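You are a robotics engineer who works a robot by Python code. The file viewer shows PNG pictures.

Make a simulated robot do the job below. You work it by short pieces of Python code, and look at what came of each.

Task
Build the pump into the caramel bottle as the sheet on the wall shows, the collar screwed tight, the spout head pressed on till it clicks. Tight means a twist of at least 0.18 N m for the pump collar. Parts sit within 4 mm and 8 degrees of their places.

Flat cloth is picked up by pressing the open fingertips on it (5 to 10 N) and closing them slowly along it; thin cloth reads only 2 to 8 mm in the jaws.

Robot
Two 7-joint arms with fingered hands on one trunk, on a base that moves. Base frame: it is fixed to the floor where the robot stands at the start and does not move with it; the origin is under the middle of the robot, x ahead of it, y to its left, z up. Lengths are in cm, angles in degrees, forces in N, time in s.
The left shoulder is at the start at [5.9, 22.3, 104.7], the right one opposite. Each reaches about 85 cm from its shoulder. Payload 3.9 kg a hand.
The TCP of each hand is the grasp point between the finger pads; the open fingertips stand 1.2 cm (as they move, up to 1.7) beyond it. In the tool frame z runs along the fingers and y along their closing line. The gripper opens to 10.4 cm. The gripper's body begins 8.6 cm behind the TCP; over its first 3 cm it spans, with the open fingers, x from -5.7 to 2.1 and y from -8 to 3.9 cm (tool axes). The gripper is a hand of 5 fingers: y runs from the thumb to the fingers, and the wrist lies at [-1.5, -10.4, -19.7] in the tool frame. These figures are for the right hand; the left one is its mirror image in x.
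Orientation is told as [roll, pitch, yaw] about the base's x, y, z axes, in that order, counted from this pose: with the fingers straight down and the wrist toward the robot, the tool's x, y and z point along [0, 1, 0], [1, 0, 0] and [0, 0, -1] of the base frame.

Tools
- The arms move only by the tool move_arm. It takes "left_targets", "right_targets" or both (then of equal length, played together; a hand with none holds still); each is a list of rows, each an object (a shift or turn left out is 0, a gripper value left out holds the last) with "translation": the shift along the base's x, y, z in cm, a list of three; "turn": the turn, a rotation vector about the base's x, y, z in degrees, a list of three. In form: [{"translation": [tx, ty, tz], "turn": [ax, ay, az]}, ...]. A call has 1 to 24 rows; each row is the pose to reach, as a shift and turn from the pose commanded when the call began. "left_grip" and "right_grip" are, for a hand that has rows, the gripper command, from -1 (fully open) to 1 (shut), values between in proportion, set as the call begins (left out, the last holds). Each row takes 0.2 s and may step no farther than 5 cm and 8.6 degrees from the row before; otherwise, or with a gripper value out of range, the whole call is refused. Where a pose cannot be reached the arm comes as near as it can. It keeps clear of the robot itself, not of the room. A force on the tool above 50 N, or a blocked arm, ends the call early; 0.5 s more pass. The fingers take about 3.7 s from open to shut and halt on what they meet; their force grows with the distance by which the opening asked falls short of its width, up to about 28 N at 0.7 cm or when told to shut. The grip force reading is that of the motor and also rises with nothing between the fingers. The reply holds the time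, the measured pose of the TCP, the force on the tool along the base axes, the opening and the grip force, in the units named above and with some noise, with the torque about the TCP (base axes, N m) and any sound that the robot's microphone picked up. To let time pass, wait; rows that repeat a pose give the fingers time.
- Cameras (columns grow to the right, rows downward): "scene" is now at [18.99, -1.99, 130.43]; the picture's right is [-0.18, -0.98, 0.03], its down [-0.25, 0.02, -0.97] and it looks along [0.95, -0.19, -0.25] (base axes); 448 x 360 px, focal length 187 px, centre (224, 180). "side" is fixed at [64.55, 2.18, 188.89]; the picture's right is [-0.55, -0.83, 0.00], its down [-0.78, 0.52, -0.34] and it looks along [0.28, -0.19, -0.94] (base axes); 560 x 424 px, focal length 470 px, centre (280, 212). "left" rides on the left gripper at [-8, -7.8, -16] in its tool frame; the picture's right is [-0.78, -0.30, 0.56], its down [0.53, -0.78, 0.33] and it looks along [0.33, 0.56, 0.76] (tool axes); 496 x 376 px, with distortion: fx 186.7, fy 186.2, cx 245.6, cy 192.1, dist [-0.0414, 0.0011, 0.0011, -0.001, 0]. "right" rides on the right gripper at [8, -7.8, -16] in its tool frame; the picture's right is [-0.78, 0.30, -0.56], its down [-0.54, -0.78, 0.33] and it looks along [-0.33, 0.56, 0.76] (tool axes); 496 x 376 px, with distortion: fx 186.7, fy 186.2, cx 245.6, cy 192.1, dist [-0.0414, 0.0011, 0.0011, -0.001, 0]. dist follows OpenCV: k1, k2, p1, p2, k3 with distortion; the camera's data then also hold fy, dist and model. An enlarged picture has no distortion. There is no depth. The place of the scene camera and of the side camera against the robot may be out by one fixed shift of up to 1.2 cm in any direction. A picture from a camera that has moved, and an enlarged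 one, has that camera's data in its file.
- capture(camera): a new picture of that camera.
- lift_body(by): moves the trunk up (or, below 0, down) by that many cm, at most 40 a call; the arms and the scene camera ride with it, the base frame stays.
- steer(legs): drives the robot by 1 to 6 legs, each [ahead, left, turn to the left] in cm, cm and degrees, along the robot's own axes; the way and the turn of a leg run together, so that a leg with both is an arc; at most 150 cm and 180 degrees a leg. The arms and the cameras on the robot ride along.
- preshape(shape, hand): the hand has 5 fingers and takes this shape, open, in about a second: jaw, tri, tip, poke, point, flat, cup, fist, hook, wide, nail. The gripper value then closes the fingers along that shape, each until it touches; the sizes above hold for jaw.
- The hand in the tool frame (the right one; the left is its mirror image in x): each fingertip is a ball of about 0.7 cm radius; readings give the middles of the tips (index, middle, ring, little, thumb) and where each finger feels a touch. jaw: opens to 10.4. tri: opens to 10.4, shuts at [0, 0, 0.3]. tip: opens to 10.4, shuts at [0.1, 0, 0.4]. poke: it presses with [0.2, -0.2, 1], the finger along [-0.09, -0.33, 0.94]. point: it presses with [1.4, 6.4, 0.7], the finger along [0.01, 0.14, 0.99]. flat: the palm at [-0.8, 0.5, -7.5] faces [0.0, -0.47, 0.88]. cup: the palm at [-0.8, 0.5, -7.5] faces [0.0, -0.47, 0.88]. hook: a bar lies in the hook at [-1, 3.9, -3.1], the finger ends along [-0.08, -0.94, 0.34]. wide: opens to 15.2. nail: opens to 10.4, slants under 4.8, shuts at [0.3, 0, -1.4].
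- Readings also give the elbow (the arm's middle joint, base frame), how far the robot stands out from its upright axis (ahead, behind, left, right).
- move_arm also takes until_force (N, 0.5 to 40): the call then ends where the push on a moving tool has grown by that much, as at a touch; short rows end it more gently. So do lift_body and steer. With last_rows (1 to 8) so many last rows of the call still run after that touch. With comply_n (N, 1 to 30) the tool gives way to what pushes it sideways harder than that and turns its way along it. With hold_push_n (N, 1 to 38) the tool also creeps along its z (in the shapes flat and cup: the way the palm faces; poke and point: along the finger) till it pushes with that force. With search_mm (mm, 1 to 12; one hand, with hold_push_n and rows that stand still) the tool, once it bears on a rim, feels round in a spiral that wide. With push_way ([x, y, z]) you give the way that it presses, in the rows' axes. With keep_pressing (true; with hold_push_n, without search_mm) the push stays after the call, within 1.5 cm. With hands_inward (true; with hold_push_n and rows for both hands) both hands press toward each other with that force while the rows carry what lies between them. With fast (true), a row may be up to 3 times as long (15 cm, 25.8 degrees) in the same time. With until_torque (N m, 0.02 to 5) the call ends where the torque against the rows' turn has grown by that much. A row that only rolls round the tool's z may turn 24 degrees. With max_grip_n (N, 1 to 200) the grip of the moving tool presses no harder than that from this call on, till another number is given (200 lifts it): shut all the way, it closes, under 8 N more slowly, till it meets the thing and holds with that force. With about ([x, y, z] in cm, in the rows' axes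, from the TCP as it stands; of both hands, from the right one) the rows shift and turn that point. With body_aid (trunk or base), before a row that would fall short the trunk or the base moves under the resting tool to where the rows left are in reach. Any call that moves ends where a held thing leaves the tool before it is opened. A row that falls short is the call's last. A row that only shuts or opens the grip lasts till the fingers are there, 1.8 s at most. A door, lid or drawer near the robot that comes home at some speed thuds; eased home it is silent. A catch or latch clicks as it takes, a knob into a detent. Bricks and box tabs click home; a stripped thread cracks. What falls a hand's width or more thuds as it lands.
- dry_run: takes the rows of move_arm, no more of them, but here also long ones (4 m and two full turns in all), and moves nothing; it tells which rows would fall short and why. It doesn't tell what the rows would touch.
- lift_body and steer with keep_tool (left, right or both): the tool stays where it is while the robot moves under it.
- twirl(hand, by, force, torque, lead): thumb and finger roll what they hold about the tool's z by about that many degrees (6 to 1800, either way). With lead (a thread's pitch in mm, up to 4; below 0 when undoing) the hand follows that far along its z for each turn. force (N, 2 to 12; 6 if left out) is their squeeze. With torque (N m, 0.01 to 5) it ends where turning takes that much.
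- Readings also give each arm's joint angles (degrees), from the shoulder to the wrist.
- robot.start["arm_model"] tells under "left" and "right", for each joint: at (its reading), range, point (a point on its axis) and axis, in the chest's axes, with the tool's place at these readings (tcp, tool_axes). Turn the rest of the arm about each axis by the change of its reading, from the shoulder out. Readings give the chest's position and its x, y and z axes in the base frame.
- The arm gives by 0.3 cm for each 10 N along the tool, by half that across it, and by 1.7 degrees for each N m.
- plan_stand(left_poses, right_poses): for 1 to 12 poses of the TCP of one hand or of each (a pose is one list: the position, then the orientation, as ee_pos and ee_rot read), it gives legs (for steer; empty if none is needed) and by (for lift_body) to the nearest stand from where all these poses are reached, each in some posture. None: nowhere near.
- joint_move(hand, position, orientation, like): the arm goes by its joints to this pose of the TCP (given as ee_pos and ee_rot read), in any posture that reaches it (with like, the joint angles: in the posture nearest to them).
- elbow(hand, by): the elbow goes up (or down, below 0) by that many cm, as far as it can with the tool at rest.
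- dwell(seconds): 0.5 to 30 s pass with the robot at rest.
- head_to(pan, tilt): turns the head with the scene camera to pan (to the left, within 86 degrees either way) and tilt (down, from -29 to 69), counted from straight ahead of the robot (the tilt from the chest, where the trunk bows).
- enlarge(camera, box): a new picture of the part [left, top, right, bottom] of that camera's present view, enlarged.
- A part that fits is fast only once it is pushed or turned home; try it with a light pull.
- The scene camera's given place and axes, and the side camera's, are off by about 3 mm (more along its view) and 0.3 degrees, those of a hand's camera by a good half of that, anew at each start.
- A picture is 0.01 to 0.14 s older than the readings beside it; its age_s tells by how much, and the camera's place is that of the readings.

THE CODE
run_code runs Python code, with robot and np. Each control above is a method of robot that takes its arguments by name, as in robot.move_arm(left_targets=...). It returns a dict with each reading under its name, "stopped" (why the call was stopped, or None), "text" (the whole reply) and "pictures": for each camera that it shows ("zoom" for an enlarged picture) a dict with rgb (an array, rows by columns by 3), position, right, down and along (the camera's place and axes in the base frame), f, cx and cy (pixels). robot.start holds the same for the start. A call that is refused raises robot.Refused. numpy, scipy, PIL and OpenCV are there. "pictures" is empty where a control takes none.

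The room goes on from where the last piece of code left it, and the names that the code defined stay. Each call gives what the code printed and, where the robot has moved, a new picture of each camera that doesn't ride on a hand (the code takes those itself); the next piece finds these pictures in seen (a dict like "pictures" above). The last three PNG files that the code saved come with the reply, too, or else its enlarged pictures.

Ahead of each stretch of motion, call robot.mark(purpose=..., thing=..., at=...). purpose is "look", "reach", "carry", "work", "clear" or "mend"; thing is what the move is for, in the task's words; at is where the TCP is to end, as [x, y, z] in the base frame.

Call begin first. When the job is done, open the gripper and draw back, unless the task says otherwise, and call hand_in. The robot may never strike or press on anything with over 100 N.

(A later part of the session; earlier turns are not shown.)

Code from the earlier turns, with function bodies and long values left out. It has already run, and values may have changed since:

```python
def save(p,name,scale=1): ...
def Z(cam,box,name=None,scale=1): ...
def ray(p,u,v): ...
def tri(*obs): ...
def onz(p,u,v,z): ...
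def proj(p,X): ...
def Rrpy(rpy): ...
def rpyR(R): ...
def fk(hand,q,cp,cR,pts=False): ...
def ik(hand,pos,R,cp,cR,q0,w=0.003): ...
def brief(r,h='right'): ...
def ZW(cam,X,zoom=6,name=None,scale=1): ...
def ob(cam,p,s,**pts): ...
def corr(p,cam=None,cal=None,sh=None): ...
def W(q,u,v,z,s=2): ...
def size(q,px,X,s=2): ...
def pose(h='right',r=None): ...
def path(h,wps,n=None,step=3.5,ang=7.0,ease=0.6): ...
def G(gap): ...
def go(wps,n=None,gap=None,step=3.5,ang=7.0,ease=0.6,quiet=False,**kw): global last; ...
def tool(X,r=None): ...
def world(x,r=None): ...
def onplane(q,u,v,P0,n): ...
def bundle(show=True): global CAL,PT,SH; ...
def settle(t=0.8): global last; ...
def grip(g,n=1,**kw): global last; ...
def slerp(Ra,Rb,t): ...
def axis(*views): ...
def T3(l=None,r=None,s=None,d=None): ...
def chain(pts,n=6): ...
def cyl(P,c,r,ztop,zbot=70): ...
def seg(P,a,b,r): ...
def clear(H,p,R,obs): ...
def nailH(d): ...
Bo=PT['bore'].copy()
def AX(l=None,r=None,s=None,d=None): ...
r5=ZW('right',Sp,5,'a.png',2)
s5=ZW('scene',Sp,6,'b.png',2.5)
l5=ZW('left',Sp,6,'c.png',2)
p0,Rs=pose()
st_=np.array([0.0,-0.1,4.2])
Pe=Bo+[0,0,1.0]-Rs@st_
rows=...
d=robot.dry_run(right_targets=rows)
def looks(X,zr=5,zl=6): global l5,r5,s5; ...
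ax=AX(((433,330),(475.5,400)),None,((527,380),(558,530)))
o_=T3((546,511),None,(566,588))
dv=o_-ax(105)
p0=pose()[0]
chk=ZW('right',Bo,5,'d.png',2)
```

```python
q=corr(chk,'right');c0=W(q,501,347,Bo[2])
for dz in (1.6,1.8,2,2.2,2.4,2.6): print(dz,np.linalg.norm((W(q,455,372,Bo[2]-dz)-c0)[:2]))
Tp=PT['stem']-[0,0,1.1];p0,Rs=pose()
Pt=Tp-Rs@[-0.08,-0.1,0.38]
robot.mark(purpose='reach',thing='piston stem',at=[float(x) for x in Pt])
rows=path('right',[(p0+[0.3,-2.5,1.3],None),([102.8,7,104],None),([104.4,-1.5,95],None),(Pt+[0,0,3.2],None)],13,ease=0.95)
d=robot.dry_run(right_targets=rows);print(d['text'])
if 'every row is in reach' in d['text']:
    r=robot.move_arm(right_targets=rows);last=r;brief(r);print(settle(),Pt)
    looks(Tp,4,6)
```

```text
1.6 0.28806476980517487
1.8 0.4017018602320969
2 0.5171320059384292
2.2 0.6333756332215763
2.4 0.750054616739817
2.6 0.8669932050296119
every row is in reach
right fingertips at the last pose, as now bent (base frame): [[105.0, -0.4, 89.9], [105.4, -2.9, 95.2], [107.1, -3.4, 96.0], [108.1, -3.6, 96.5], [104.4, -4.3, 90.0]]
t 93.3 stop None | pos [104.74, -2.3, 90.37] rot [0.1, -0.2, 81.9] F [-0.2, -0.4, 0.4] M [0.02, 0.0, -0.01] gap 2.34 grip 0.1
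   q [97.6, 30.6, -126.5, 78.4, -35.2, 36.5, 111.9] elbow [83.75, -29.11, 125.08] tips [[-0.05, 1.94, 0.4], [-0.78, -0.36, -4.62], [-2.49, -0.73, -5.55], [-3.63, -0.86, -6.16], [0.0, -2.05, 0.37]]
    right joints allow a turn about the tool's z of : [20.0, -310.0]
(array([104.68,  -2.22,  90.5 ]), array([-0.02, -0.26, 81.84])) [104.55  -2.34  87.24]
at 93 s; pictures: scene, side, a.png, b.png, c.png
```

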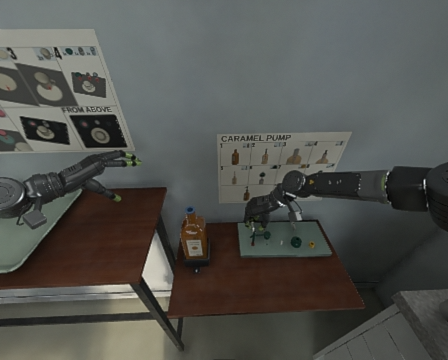

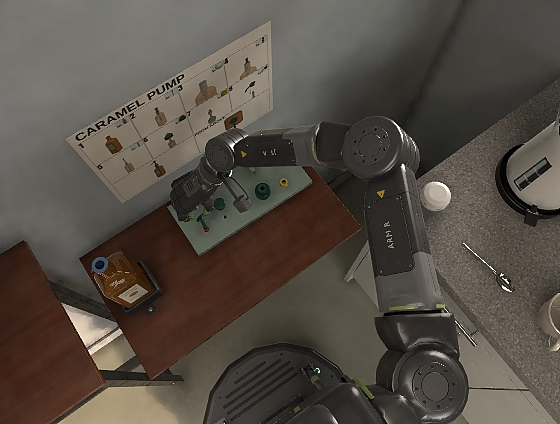

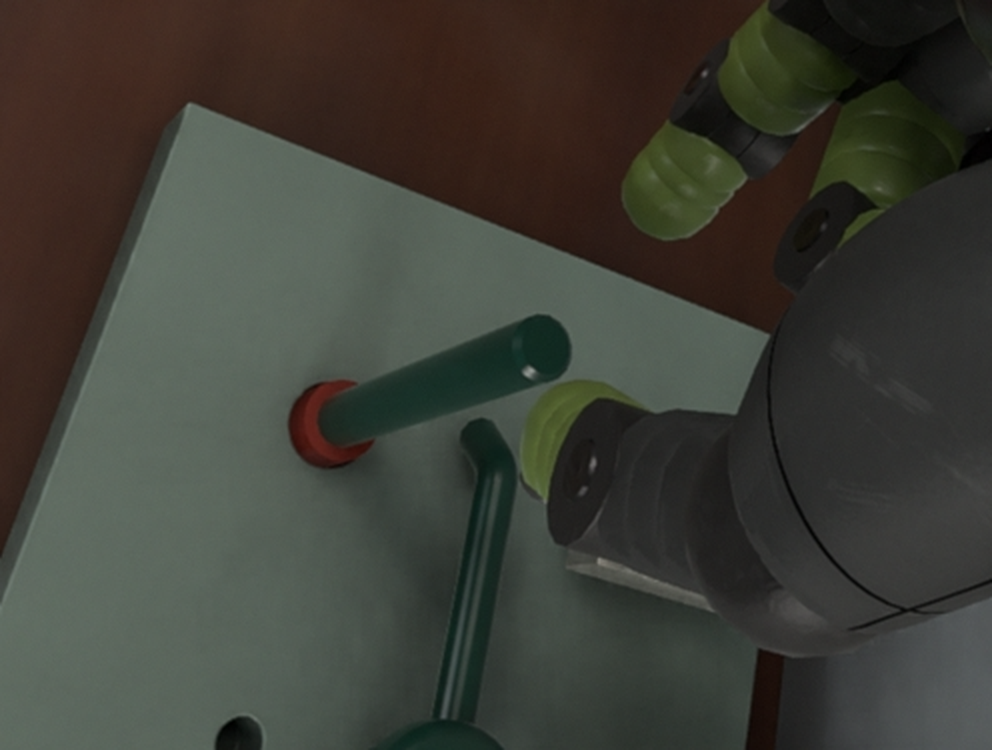

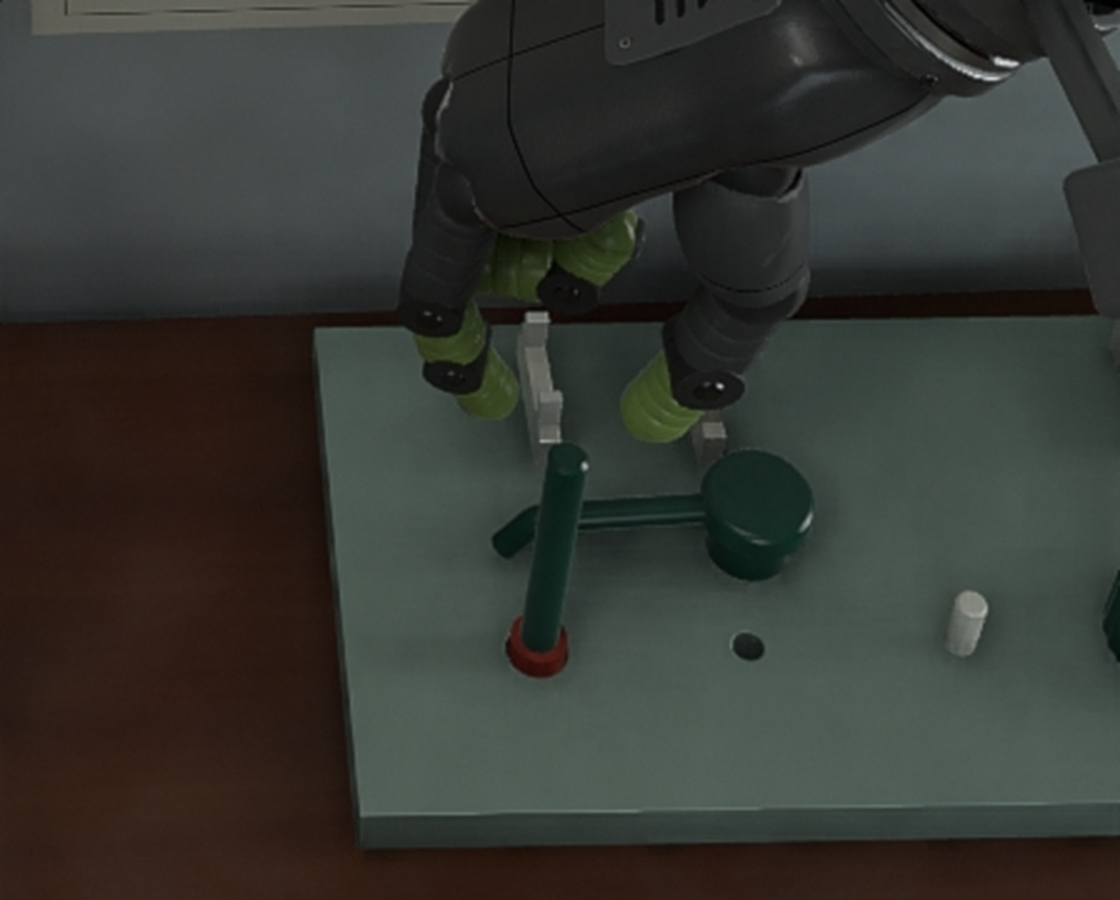

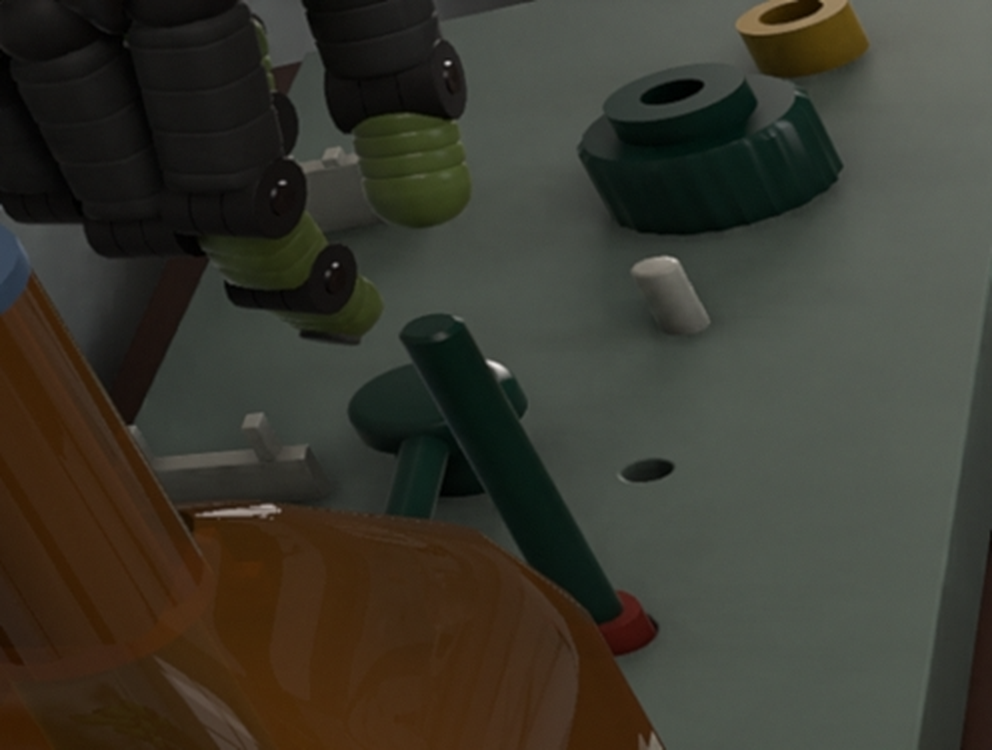

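```python
top=T3((432,326),(546,345),(569,458))
i_=T3((340,310),(670,193),(490,392));t_=T3((417,192),(575,440),(656,409))
dv=top-[0,0,1.3]-(i_+t_)/2;print(dv)
p0=pose()[0];tg=p0+dv
def soft(d): # the arm overshoots a little on reversing
    d=np.array(d,float);n=np.hypot(*d[:2]);d[:2]*=max(0,n-0.1)/max(n,1e-6);return d
ds=soft(dv)
r=go([(p0+[ds[0],ds[1],-1],None),(p0+ds,None)],n=4,gap=1.9);print(settle(0.3),tg)
e=pose()[1].T@(pose()[0]-tg);print('err tool',e)
if abs(e[0])<0.15:
    r=grip(1,n=1,max_grip_n=8);print(settle(0.5))
looks(Tp,5,6)
```

```text
[104.66  -2.47  87.95] [0.01 0.05 0.05] tool [-0.01 -0.26  2.55]
    [105.02  -0.45  89.99] [0.03 0.05 0.03] tool [-0.08  1.8   0.52]
    [104.46  -4.26  90.07] [0.06 0.05 0.02] tool [-0.07 -2.05  0.42]
[-0.08 -0.12 -3.38]
t 94.5 stop None | pos [104.52, -2.28, 86.99] rot [0.1, -0.2, 81.9] F [-0.2, -0.4, 0.8] M [0.0, 0.01, 0.0] gap 1.91 grip 0.1
   q [93.1, 29.7, -125.8, 75.7, -35.3, 34.9, 109.3] elbow [84.29, -28.7, 122.57] tips [[-0.02, 1.69, 0.45], [-0.87, -0.39, -4.66], [-2.49, -0.73, -5.55], [-3.63, -0.86, -6.16], [0.03, -1.68, 0.31]]
    right joints allow a turn about the tool's z of : [20.0, -80.0]
(array([104.55,  -2.28,  87.15]), array([ 0.09, -0.12, 81.94])) [104.6   -2.34  87.12]
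err tool [ 0.06  0.05 -0.04]
t 96.1 stop None | pos [104.48, -2.32, 87.0] rot [0.1, -0.2, 81.9] F [1.3, -0.6, -0.2] M [0.0, 0.03, -0.04] gap 0.7 grip 8.2
   q [93.1, 29.8, -125.8, 75.9, -35.3, 34.8, 109.3] elbow [84.2, -28.84, 123.05] tips [[0.18, 0.79, 0.38], [-0.77, -0.33, -5.37], [-2.45, -0.74, -6.13], [-3.6, -0.65, -6.73], [-0.02, -1.19, 0.23]]
    left_mean force : [-0.16, 0.22, -0.07]
    right_mean force : [-0.09, -0.1, 0.24]
    right_touch : [[0.0, 0.43, 0.41], None, None, None, [0.05, -0.59, 0.37]]
    right joints allow a turn about the tool's z of : [20.0, -80.0]
(array([104.52,  -2.31,  87.17]), array([ 0.09, -0.12, 81.92]))
at 96 s; pictures: scene, side, a.png, b.png, c.png
```

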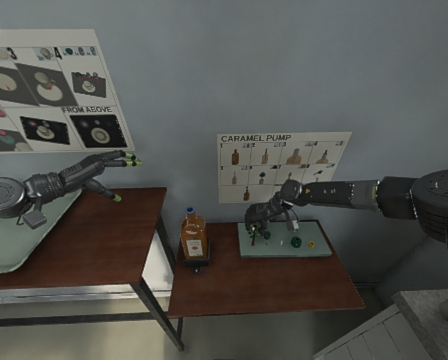

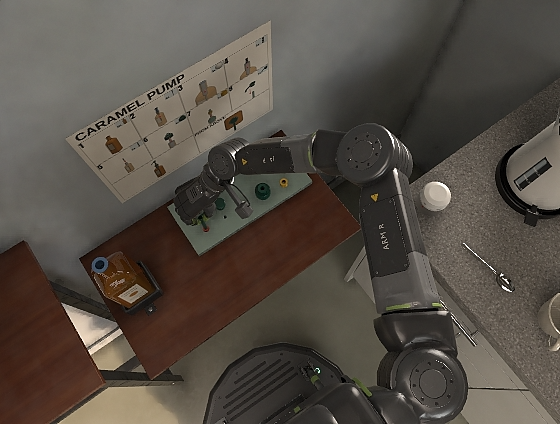

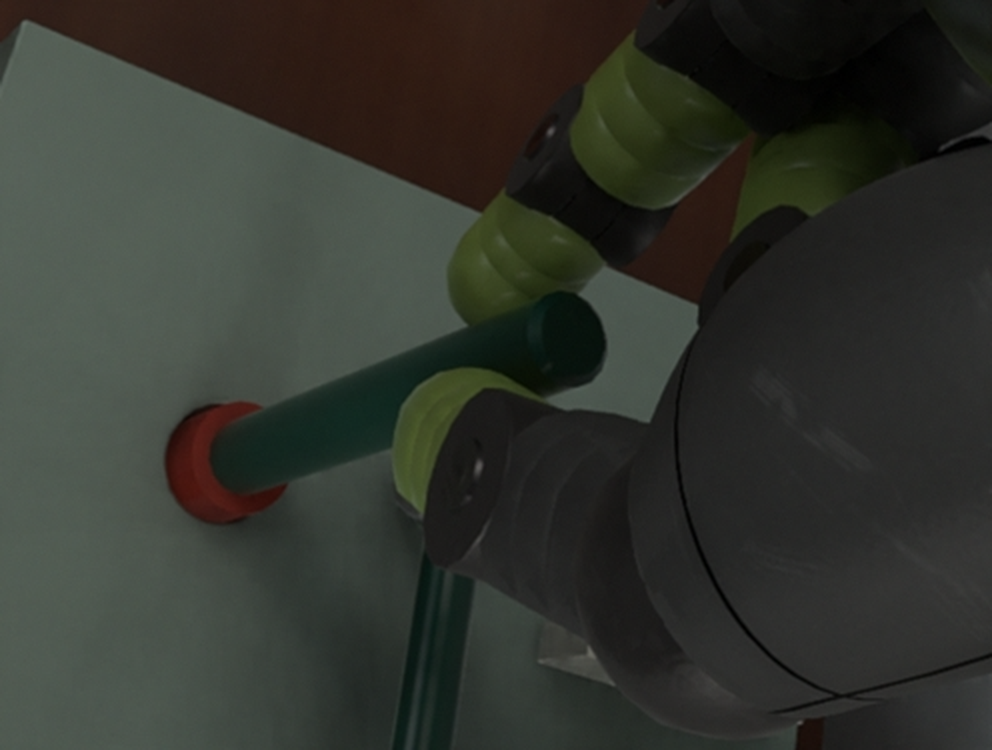

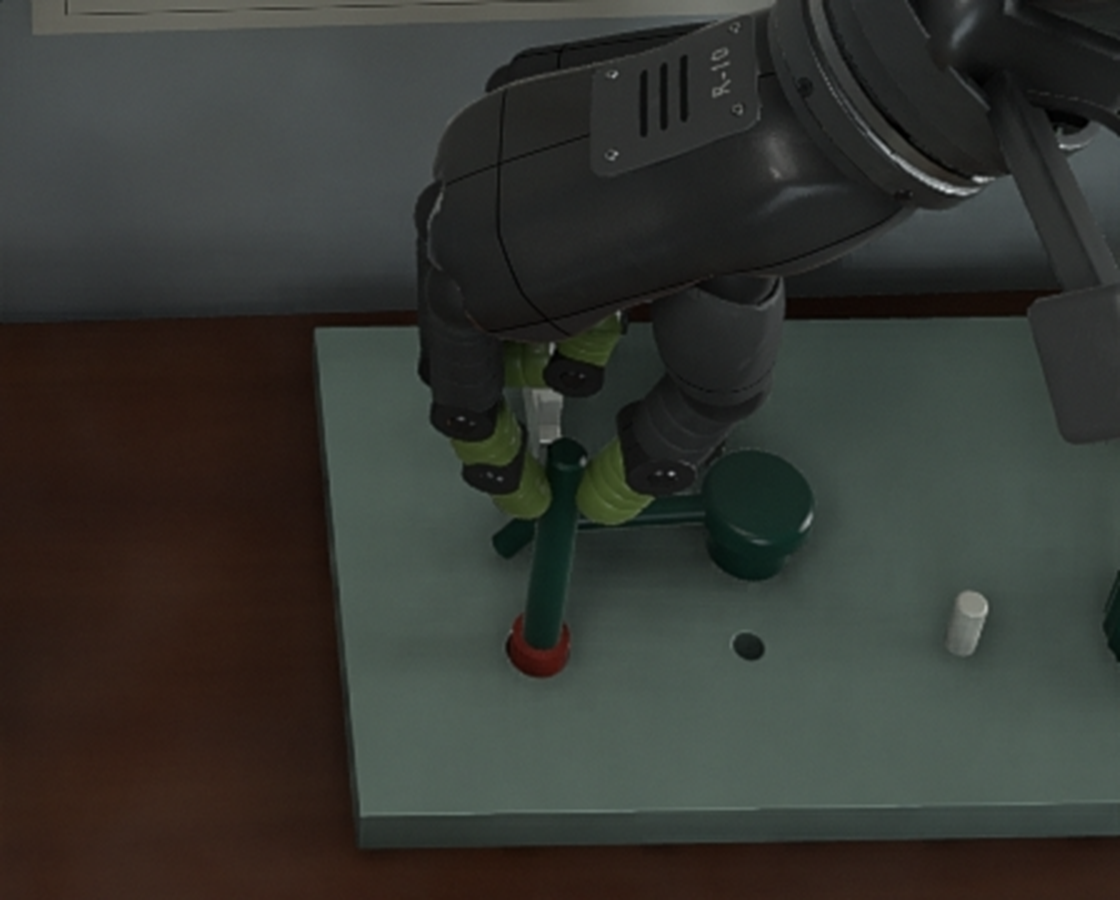

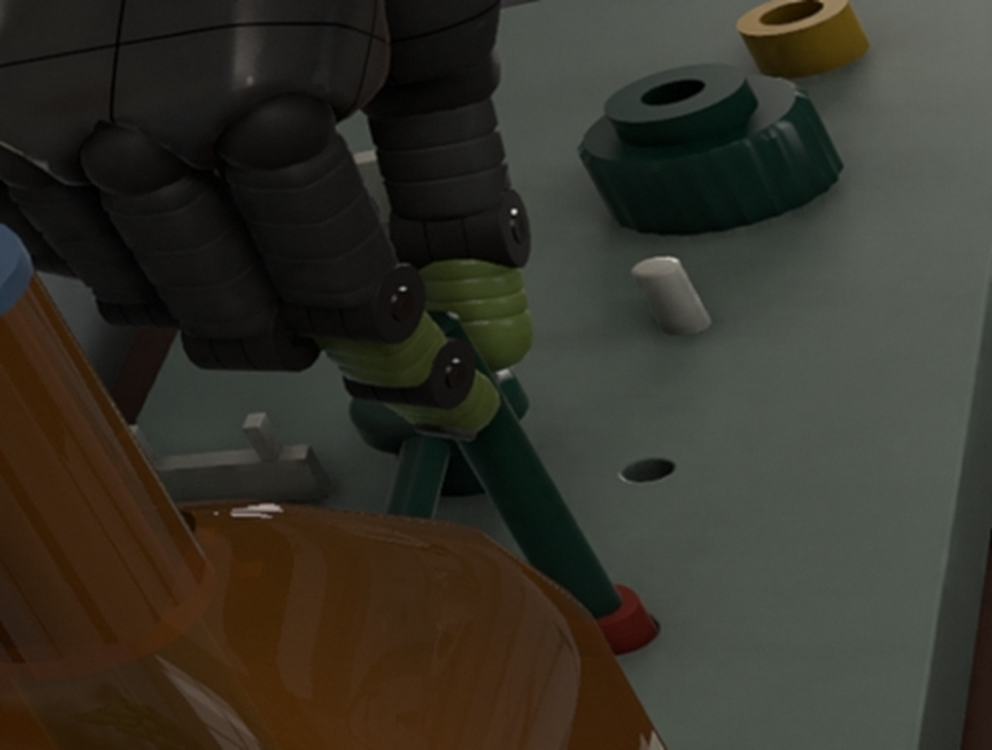

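```python
p0,Rs=pose()
Pe=Bo+[0,0,0.5]-Rs@[-0.05,-0.15,8.9]
robot.mark(purpose='carry',thing='piston stem',at=[float(x) for x in Pe-[0,0,3.2]])
rows=path('right',[(p0+[0,0,2.5],None),(p0+[0,0,6],None),([103.7,1.5,106],None),([101.6,12.5,113.8],None),(Pe,None)],20,ease=0.95)
d=robot.dry_run(right_targets=rows);print(d['text'])
if 'every row is in reach' in d['text']:
    r=robot.move_arm(right_targets=rows);last=r;brief(r);print(settle(),Pe)
    looks(Bo+[0,0,3],5,5)
```

```text
every row is in reach
right fingertips at the last pose, as now bent (base frame): [[100.8, 19.4, 112.6], [101.7, 18.2, 118.4], [103.3, 17.6, 119.1], [104.4, 17.4, 119.7], [100.8, 17.4, 112.8]]
t 100.5 stop None | pos [100.92, 18.72, 112.82] rot [0.1, -0.1, 81.9] F [0.2, -0.2, 0.1] M [0.0, -0.02, 0.0] gap 0.7 grip 8.3
   q [122.8, 6.4, -121.3, 76.8, -28.7, 43.1, 142.2] elbow [83.07, -15.68, 139.43] tips [[0.18, 0.79, 0.38], [-0.82, -0.26, -5.84], [-2.44, -0.44, -6.51], [-3.67, -0.55, -7.12], [0.17, -1.2, 0.29]]
    right_touch : [[-0.06, 0.31, 0.45], None, None, None, [-0.03, -0.71, 0.32]]
    right joints allow a turn about the tool's z of : [30.0, -60.0]
(array([100.77,  18.76, 112.98]), array([ 0.15, -0.12, 81.92])) [100.78  18.63 113.21]
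at 100 s; pictures: scene, side, a.png, b.png, c.png
```

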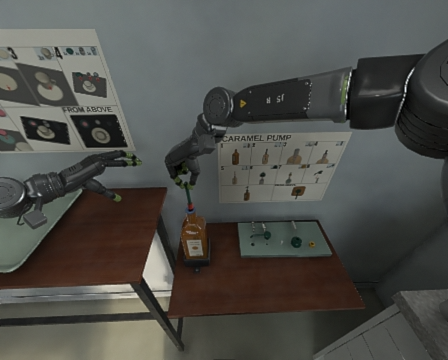

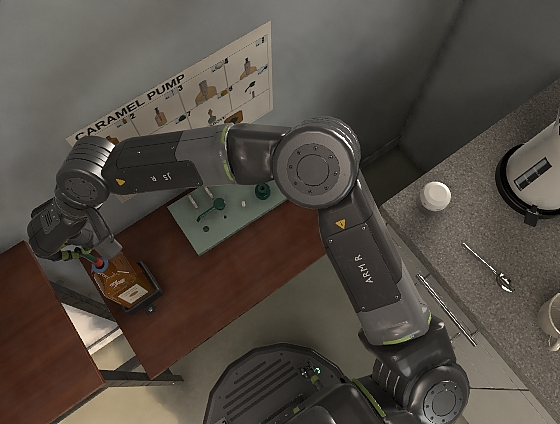

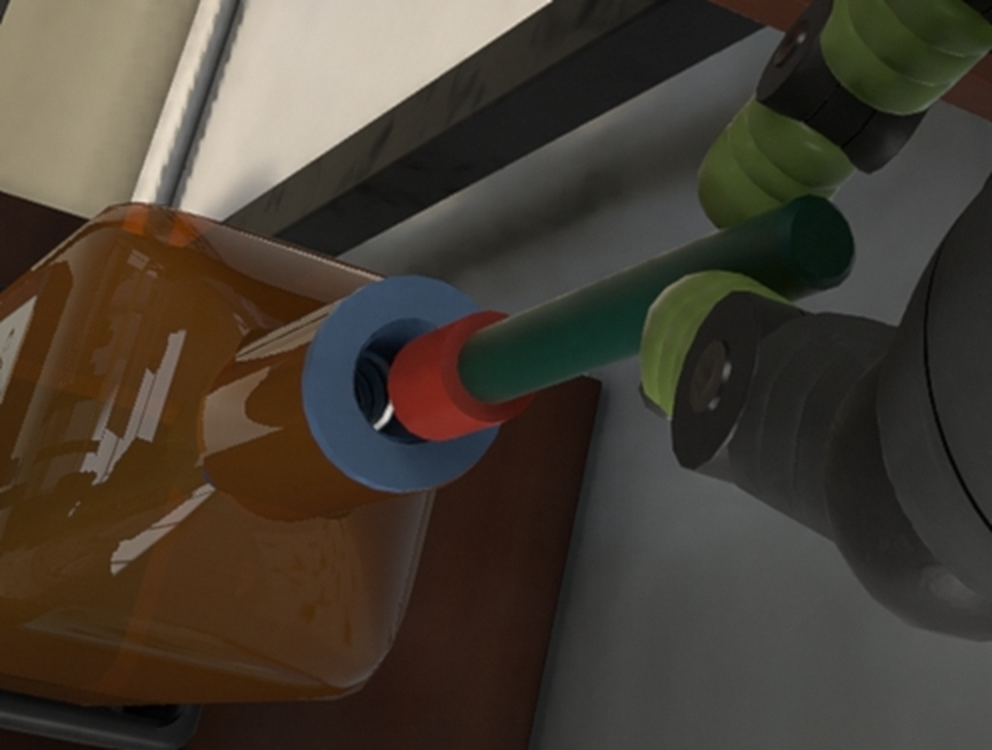

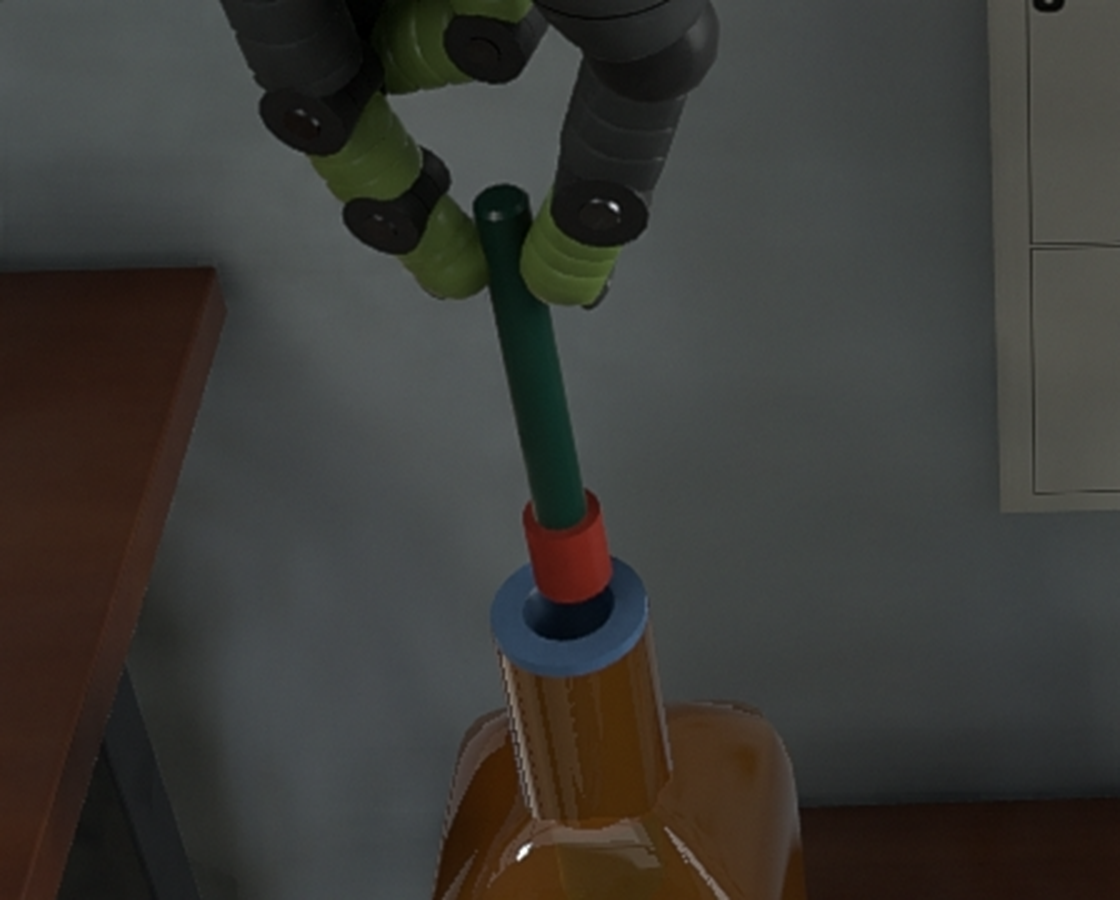

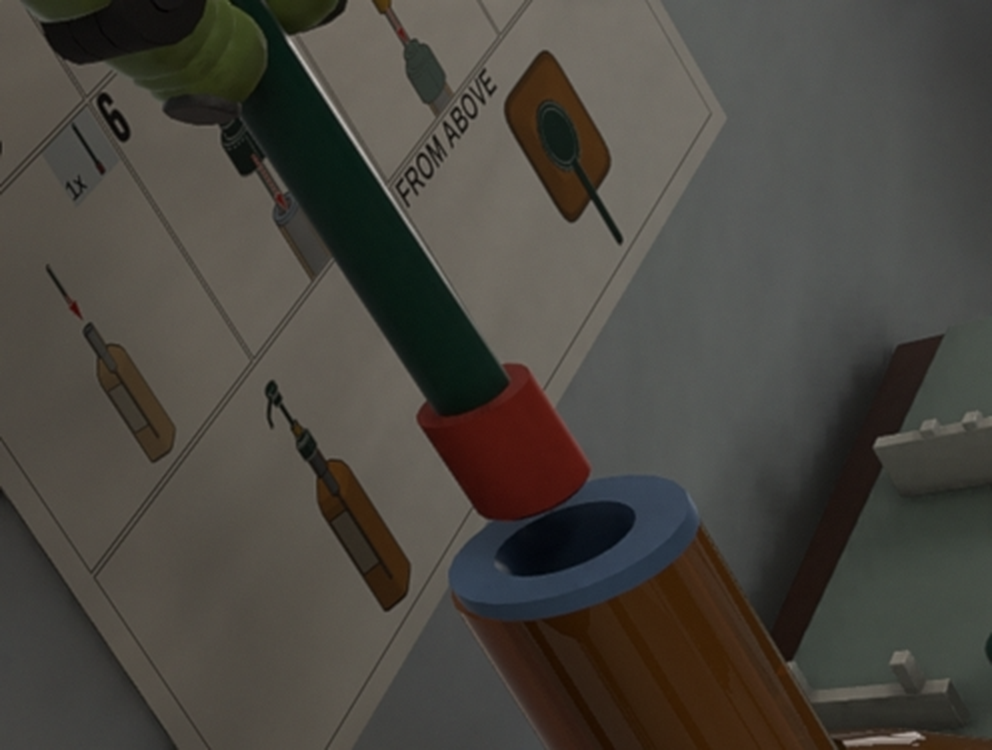

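```python
ax=AX(((297,120),(533.5,488)),None,((502,203),(573,572)))
o_=T3((566,539),None,(568,606));b_=T3((533.5,488),None,(573,572));print(ax(104.6)-o_,ax(112.5)-o_)
dv=o_-b_;p0=pose()[0];ds=soft(dv);print(dv,ds)
r=go([(p0+[ds[0],ds[1],-0.5],None)],n=2);print(settle(0.3),pose()[0]-p0)
looks(Bo+[0,0,1],6,6)
```

```text
[100.78  18.5  103.8 ] [0.01 0.01] tool [-0.07 -0.27  9.17]
    [100.91  18.32 104.62] [0. 0.] tool [-0.22 -0.43  8.35]
[ 0.13 -0.18  0.8 ] [ 0.17 -0.04  8.7 ]
[-0.13  0.18 -0.82] [-0.07  0.1  -0.82]
t 101.1 stop None | pos [100.81, 18.88, 112.45] rot [0.1, -0.1, 81.9] F [-0.6, -0.7, -0.1] M [-0.01, -0.01, -0.03] gap 0.7 grip 8.2
   q [122.4, 6.4, -121.5, 77.1, -28.9, 42.4, 142.1] elbow [83.38, -15.68, 139.21] tips [[0.18, 0.79, 0.38], [-0.82, -0.26, -5.84], [-2.44, -0.44, -6.51], [-3.67, -0.55, -7.12], [0.17, -1.2, 0.29]]
    right_touch : [[0.01, 0.3, 0.35], None, None, None, [0.01, -0.55, 0.24]]
    right joints allow a turn about the tool's z of : [30.0, -60.0]
(array([100.81,  18.75, 112.53]), array([ 0.02, -0.18, 81.98])) [ 0.04 -0.01 -0.44]
at 101 s; pictures: scene, side, a.png, b.png, c.png
```

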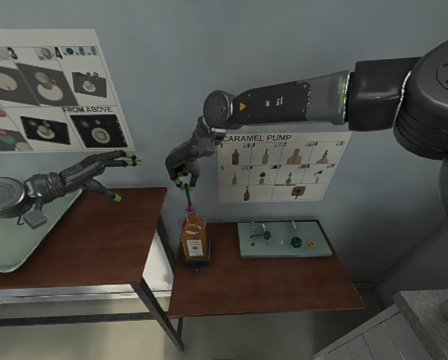

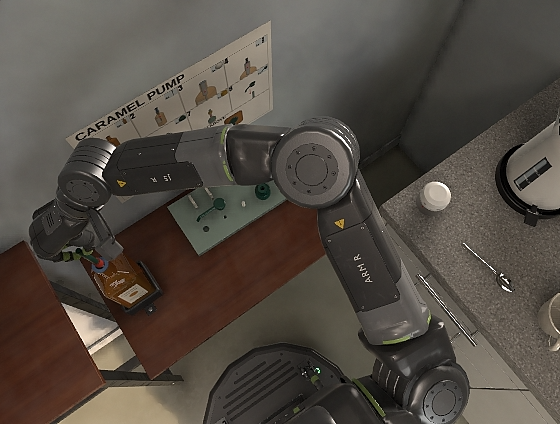

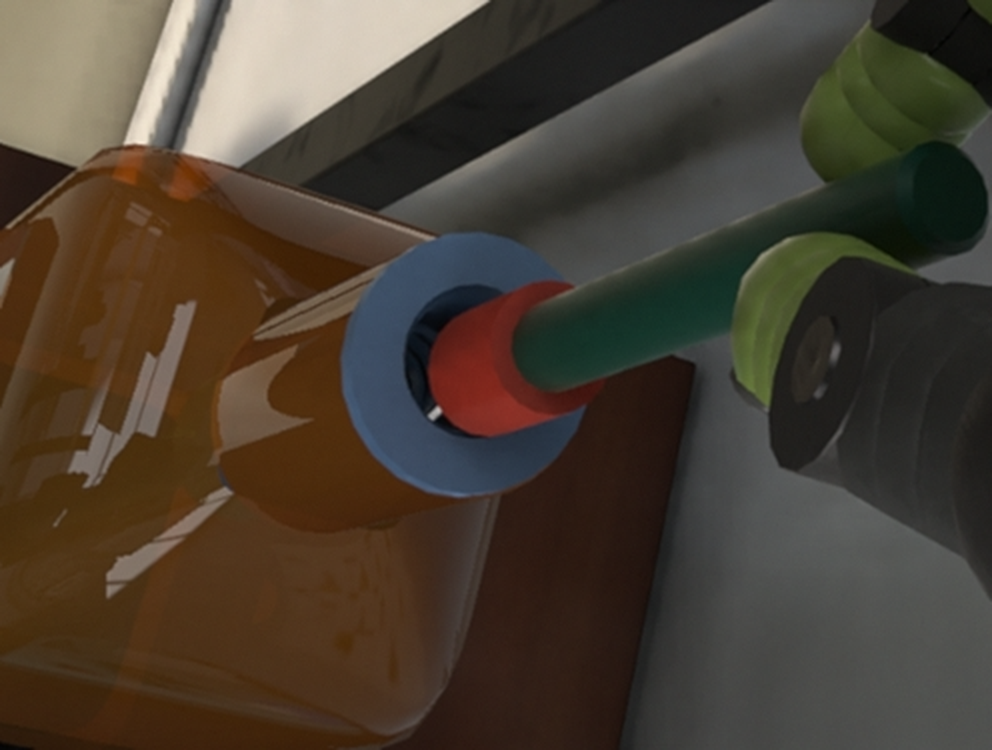

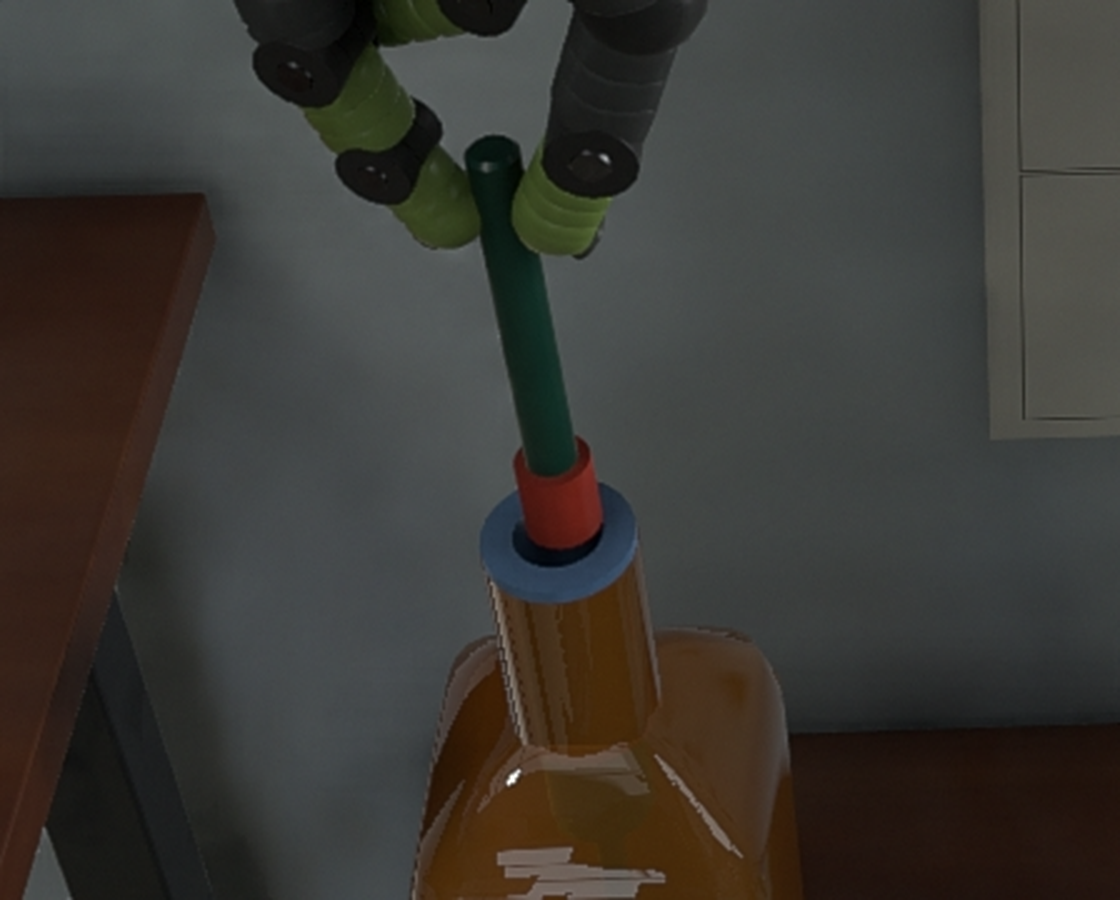

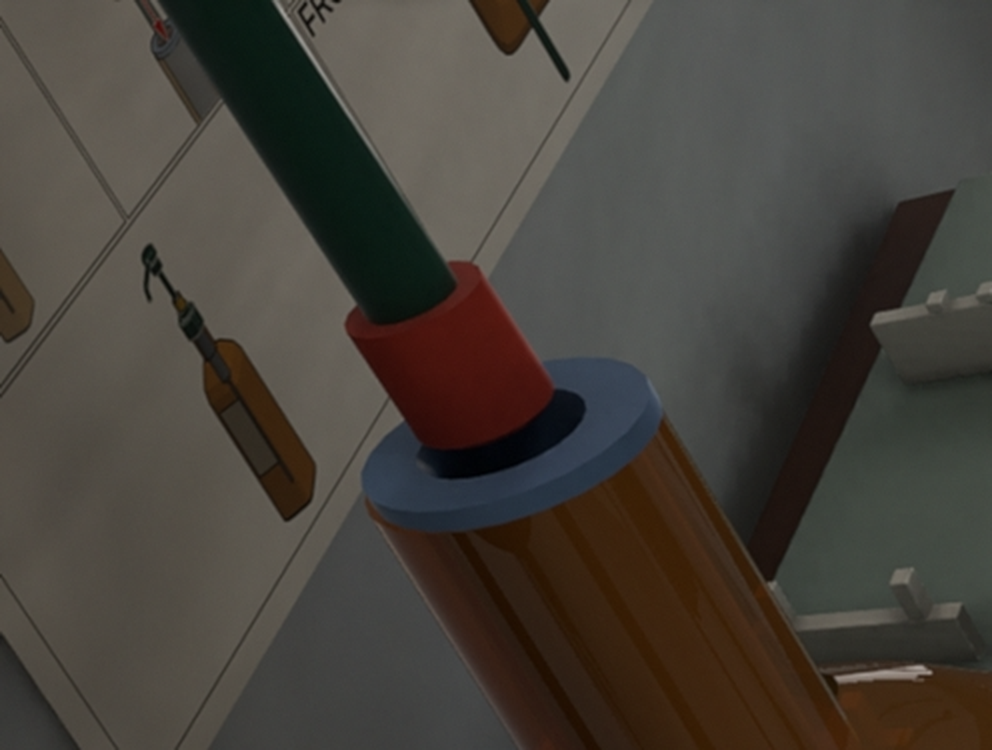

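```python
o_=T3((500,435),(464,361),(558,533));b_=T3((488,411),(484,369),(563,519))
dv=o_-b_;print(dv);p0=pose()[0]
r=go([(p0+[dv[0]*.7,dv[1]*.7,-0.05],None),(p0+[dv[0]*.7,dv[1]*.7,-2.6],None)],n=9,until_force=2.5,ease=0.9);print(settle(0.3),pose()[0]-p0)
looks(Bo+[0,0,3],5,4)
```

```text
[100.75  18.48 103.78] [0.07 0.09 0.03] tool [ 0.02 -0.3   8.75]
    [100.85  18.36 104.08] [0.01 0.03 0.02] tool [-0.1  -0.4   8.45]
[-0.1   0.12 -0.3 ]
t 103.4 stop stopped in row 9 (right hand): the force on the tool changed by as much as was asked; the commanded pose now lies on the row's line, as far along as the tool got | pos [100.84, 18.72, 110.31] rot [0.1, -0.2, 81.9] F [0.1, 0.2, 0.5] M [0.04, 0.01, -0.04] gap 0.7 grip 8.3
   q [120.9, 6.3, -122.5, 78.2, -29.6, 40.0, 141.8] elbow [83.71, -15.36, 137.97] tips [[0.18, 0.79, 0.38], [-0.82, -0.26, -5.84], [-2.44, -0.44, -6.51], [-3.67, -0.55, -7.12], [0.05, -1.2, 0.27]]
    right_touch : [[-0.01, 0.33, 0.38], None, None, None, [0.03, -0.62, 0.31]]
    right joints allow a turn about the tool's z of : [30.0, -60.0]
    stopped in row 9 (right hand) : the force on the tool changed by as much as was asked; the commanded pose now lies on the row's line, as far along as the tool got
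(array([100.82,  18.75, 110.39]), array([ 0.06, -0.12, 81.96])) [ 0.01  0.   -2.14]
at 103 s; pictures: scene, side, a.png, b.png, c.png
```

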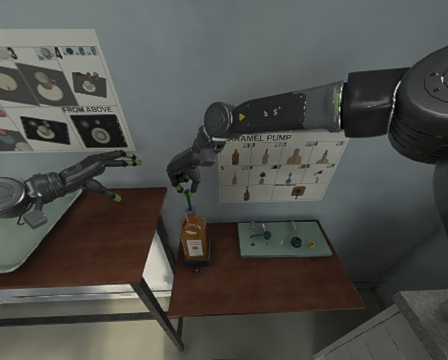

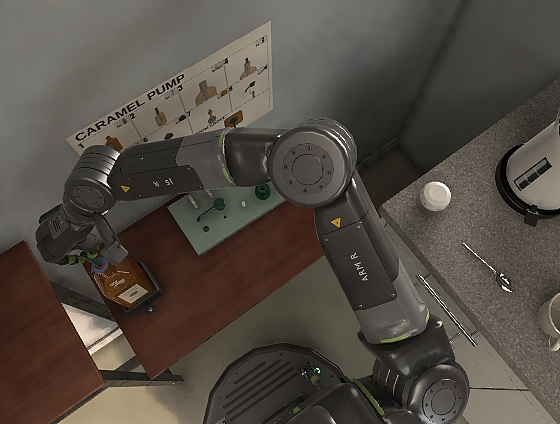

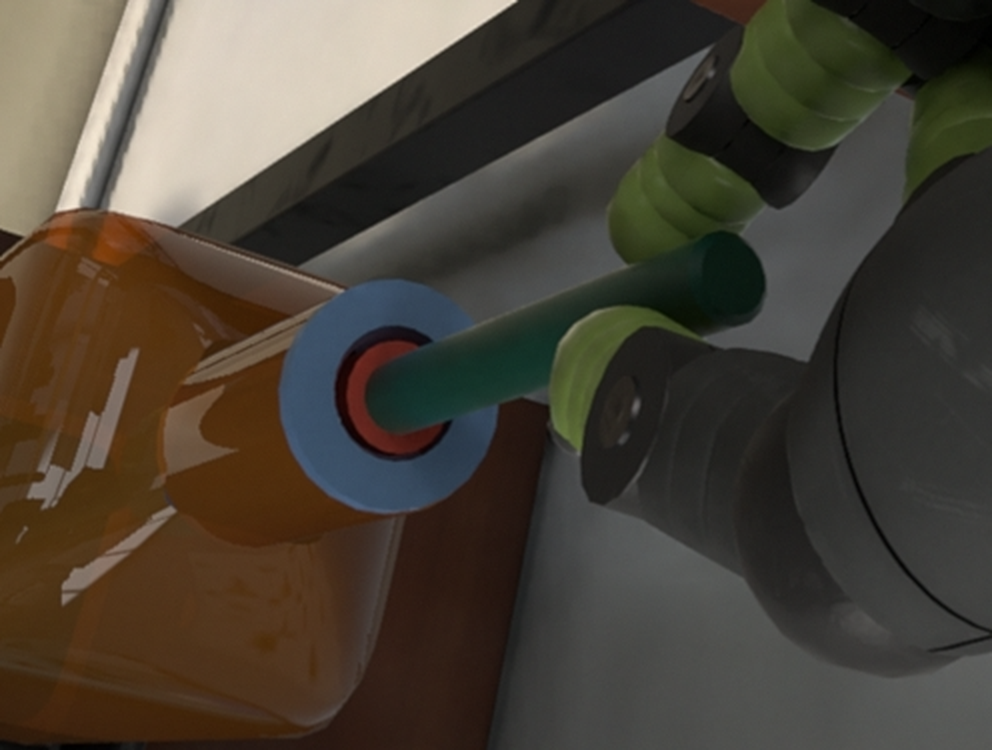

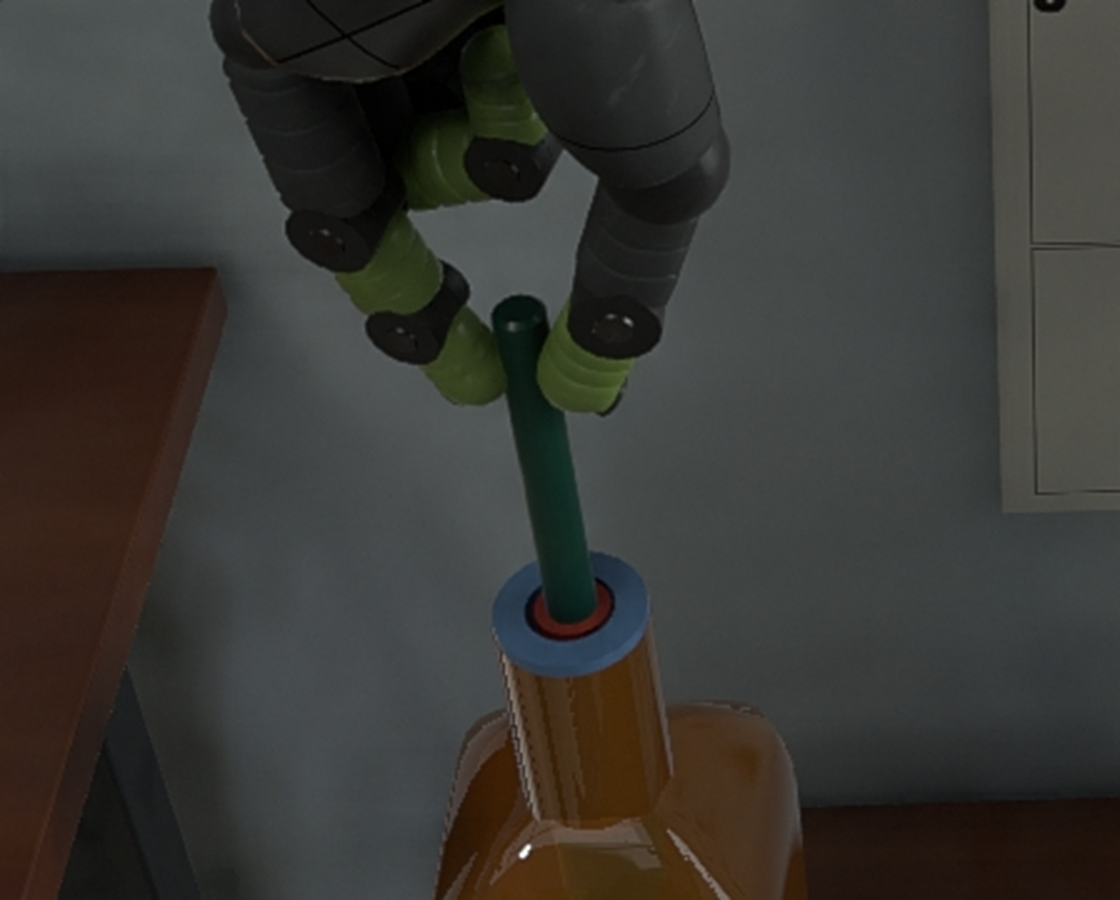

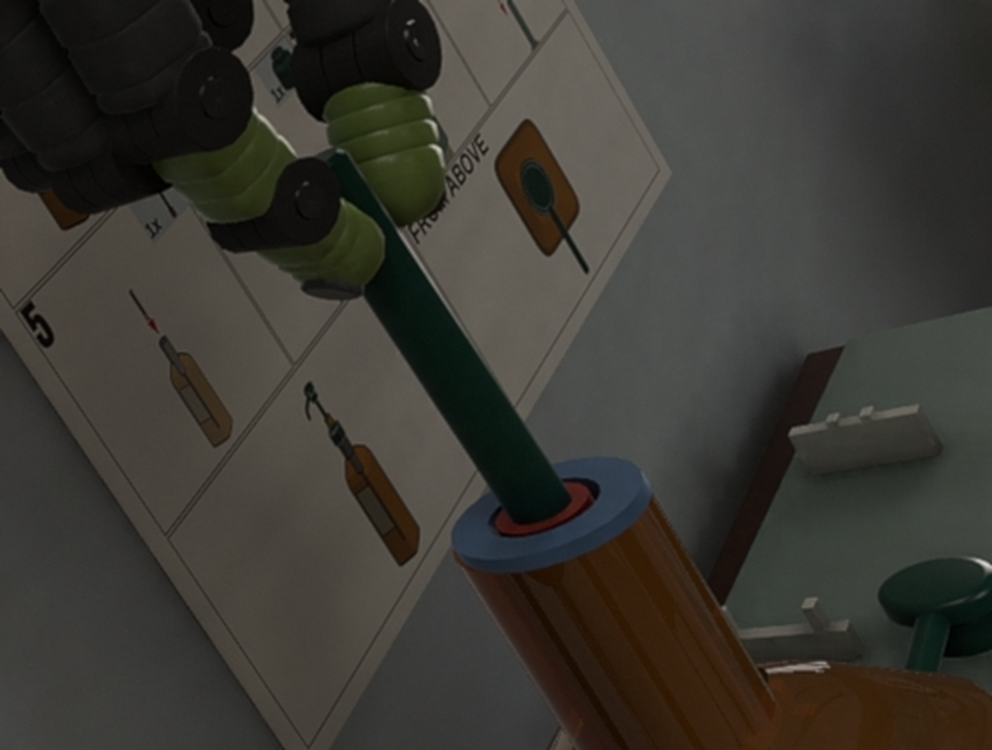

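```python
robot.mark(purpose='clear',thing='piston stem',at=[float(x) for x in pose()[0]+[0,0,3]])
r=grip(G(2.6));settle(0.5)
chk=ZW('left',Bo+[0,0,3],4,'d.png',2)
p0,Rs=pose();rotc=[6,0,68];Rc=Rrpy(rotc)
Cc=PT['collar'].copy();Cc[2]=79.68+1.45
Pc=Cc-Rc@[-0.08,-0.1,0.42]
robot.mark(purpose='reach',thing='pump collar',at=[float(x) for x in Pc])
rows=path('right',[(p0+[0,-0.1,2.6],Rs),(p0+[0.3,-4,3.9],Rs),([102.8,0,108],slerp(Rs,Rc,.4)),([104.8,-17,93],Rc),(Pc+[0,0,3.2],Rc)],19,ease=0.95)
print([np.round(x['translation'],1).tolist() for x in rows[:7]])
d=robot.dry_run(right_targets=rows);print(d['text'])
```

```text
t 105.2 stop None | pos [100.85, 18.75, 110.29] rot [0.1, -0.2, 81.9] F [-0.1, 0.6, 0.5] M [0.01, 0.03, 0.01] gap 2.5 grip 0.0
   q [120.9, 6.2, -122.5, 78.1, -29.6, 39.9, 141.8] elbow [83.71, -15.36, 137.97] tips [[0.15, 1.96, 0.45], [-0.82, -0.49, -4.81], [-2.55, -0.65, -5.71], [-3.55, -0.76, -6.05], [-0.01, -2.12, 0.34]]
    left_mean force : [-0.05, 0.07, -0.08]
    right_mean force : [-0.05, 0.01, 0.23]
    right joints allow a turn about the tool's z of : [30.0, -60.0]
[[0.0, -0.0, 0.6], [0.0, -0.0, 1.9], [0.1, -1.1, 3.3], [0.3, -3.7, 3.9], [0.6, -6.7, 3.6], [0.9, -10.1, 2.5], [1.3, -13.5, 0.8]]
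every row is in reach
right fingertips at the last pose, as now bent (base frame): [[105.7, -17.2, 84.3], [106.1, -19.9, 89.4], [107.7, -20.8, 90.1], [108.6, -21.4, 90.5], [104.2, -21.0, 84.4]]
at 105 s; pictures: scene, side, d.png
```

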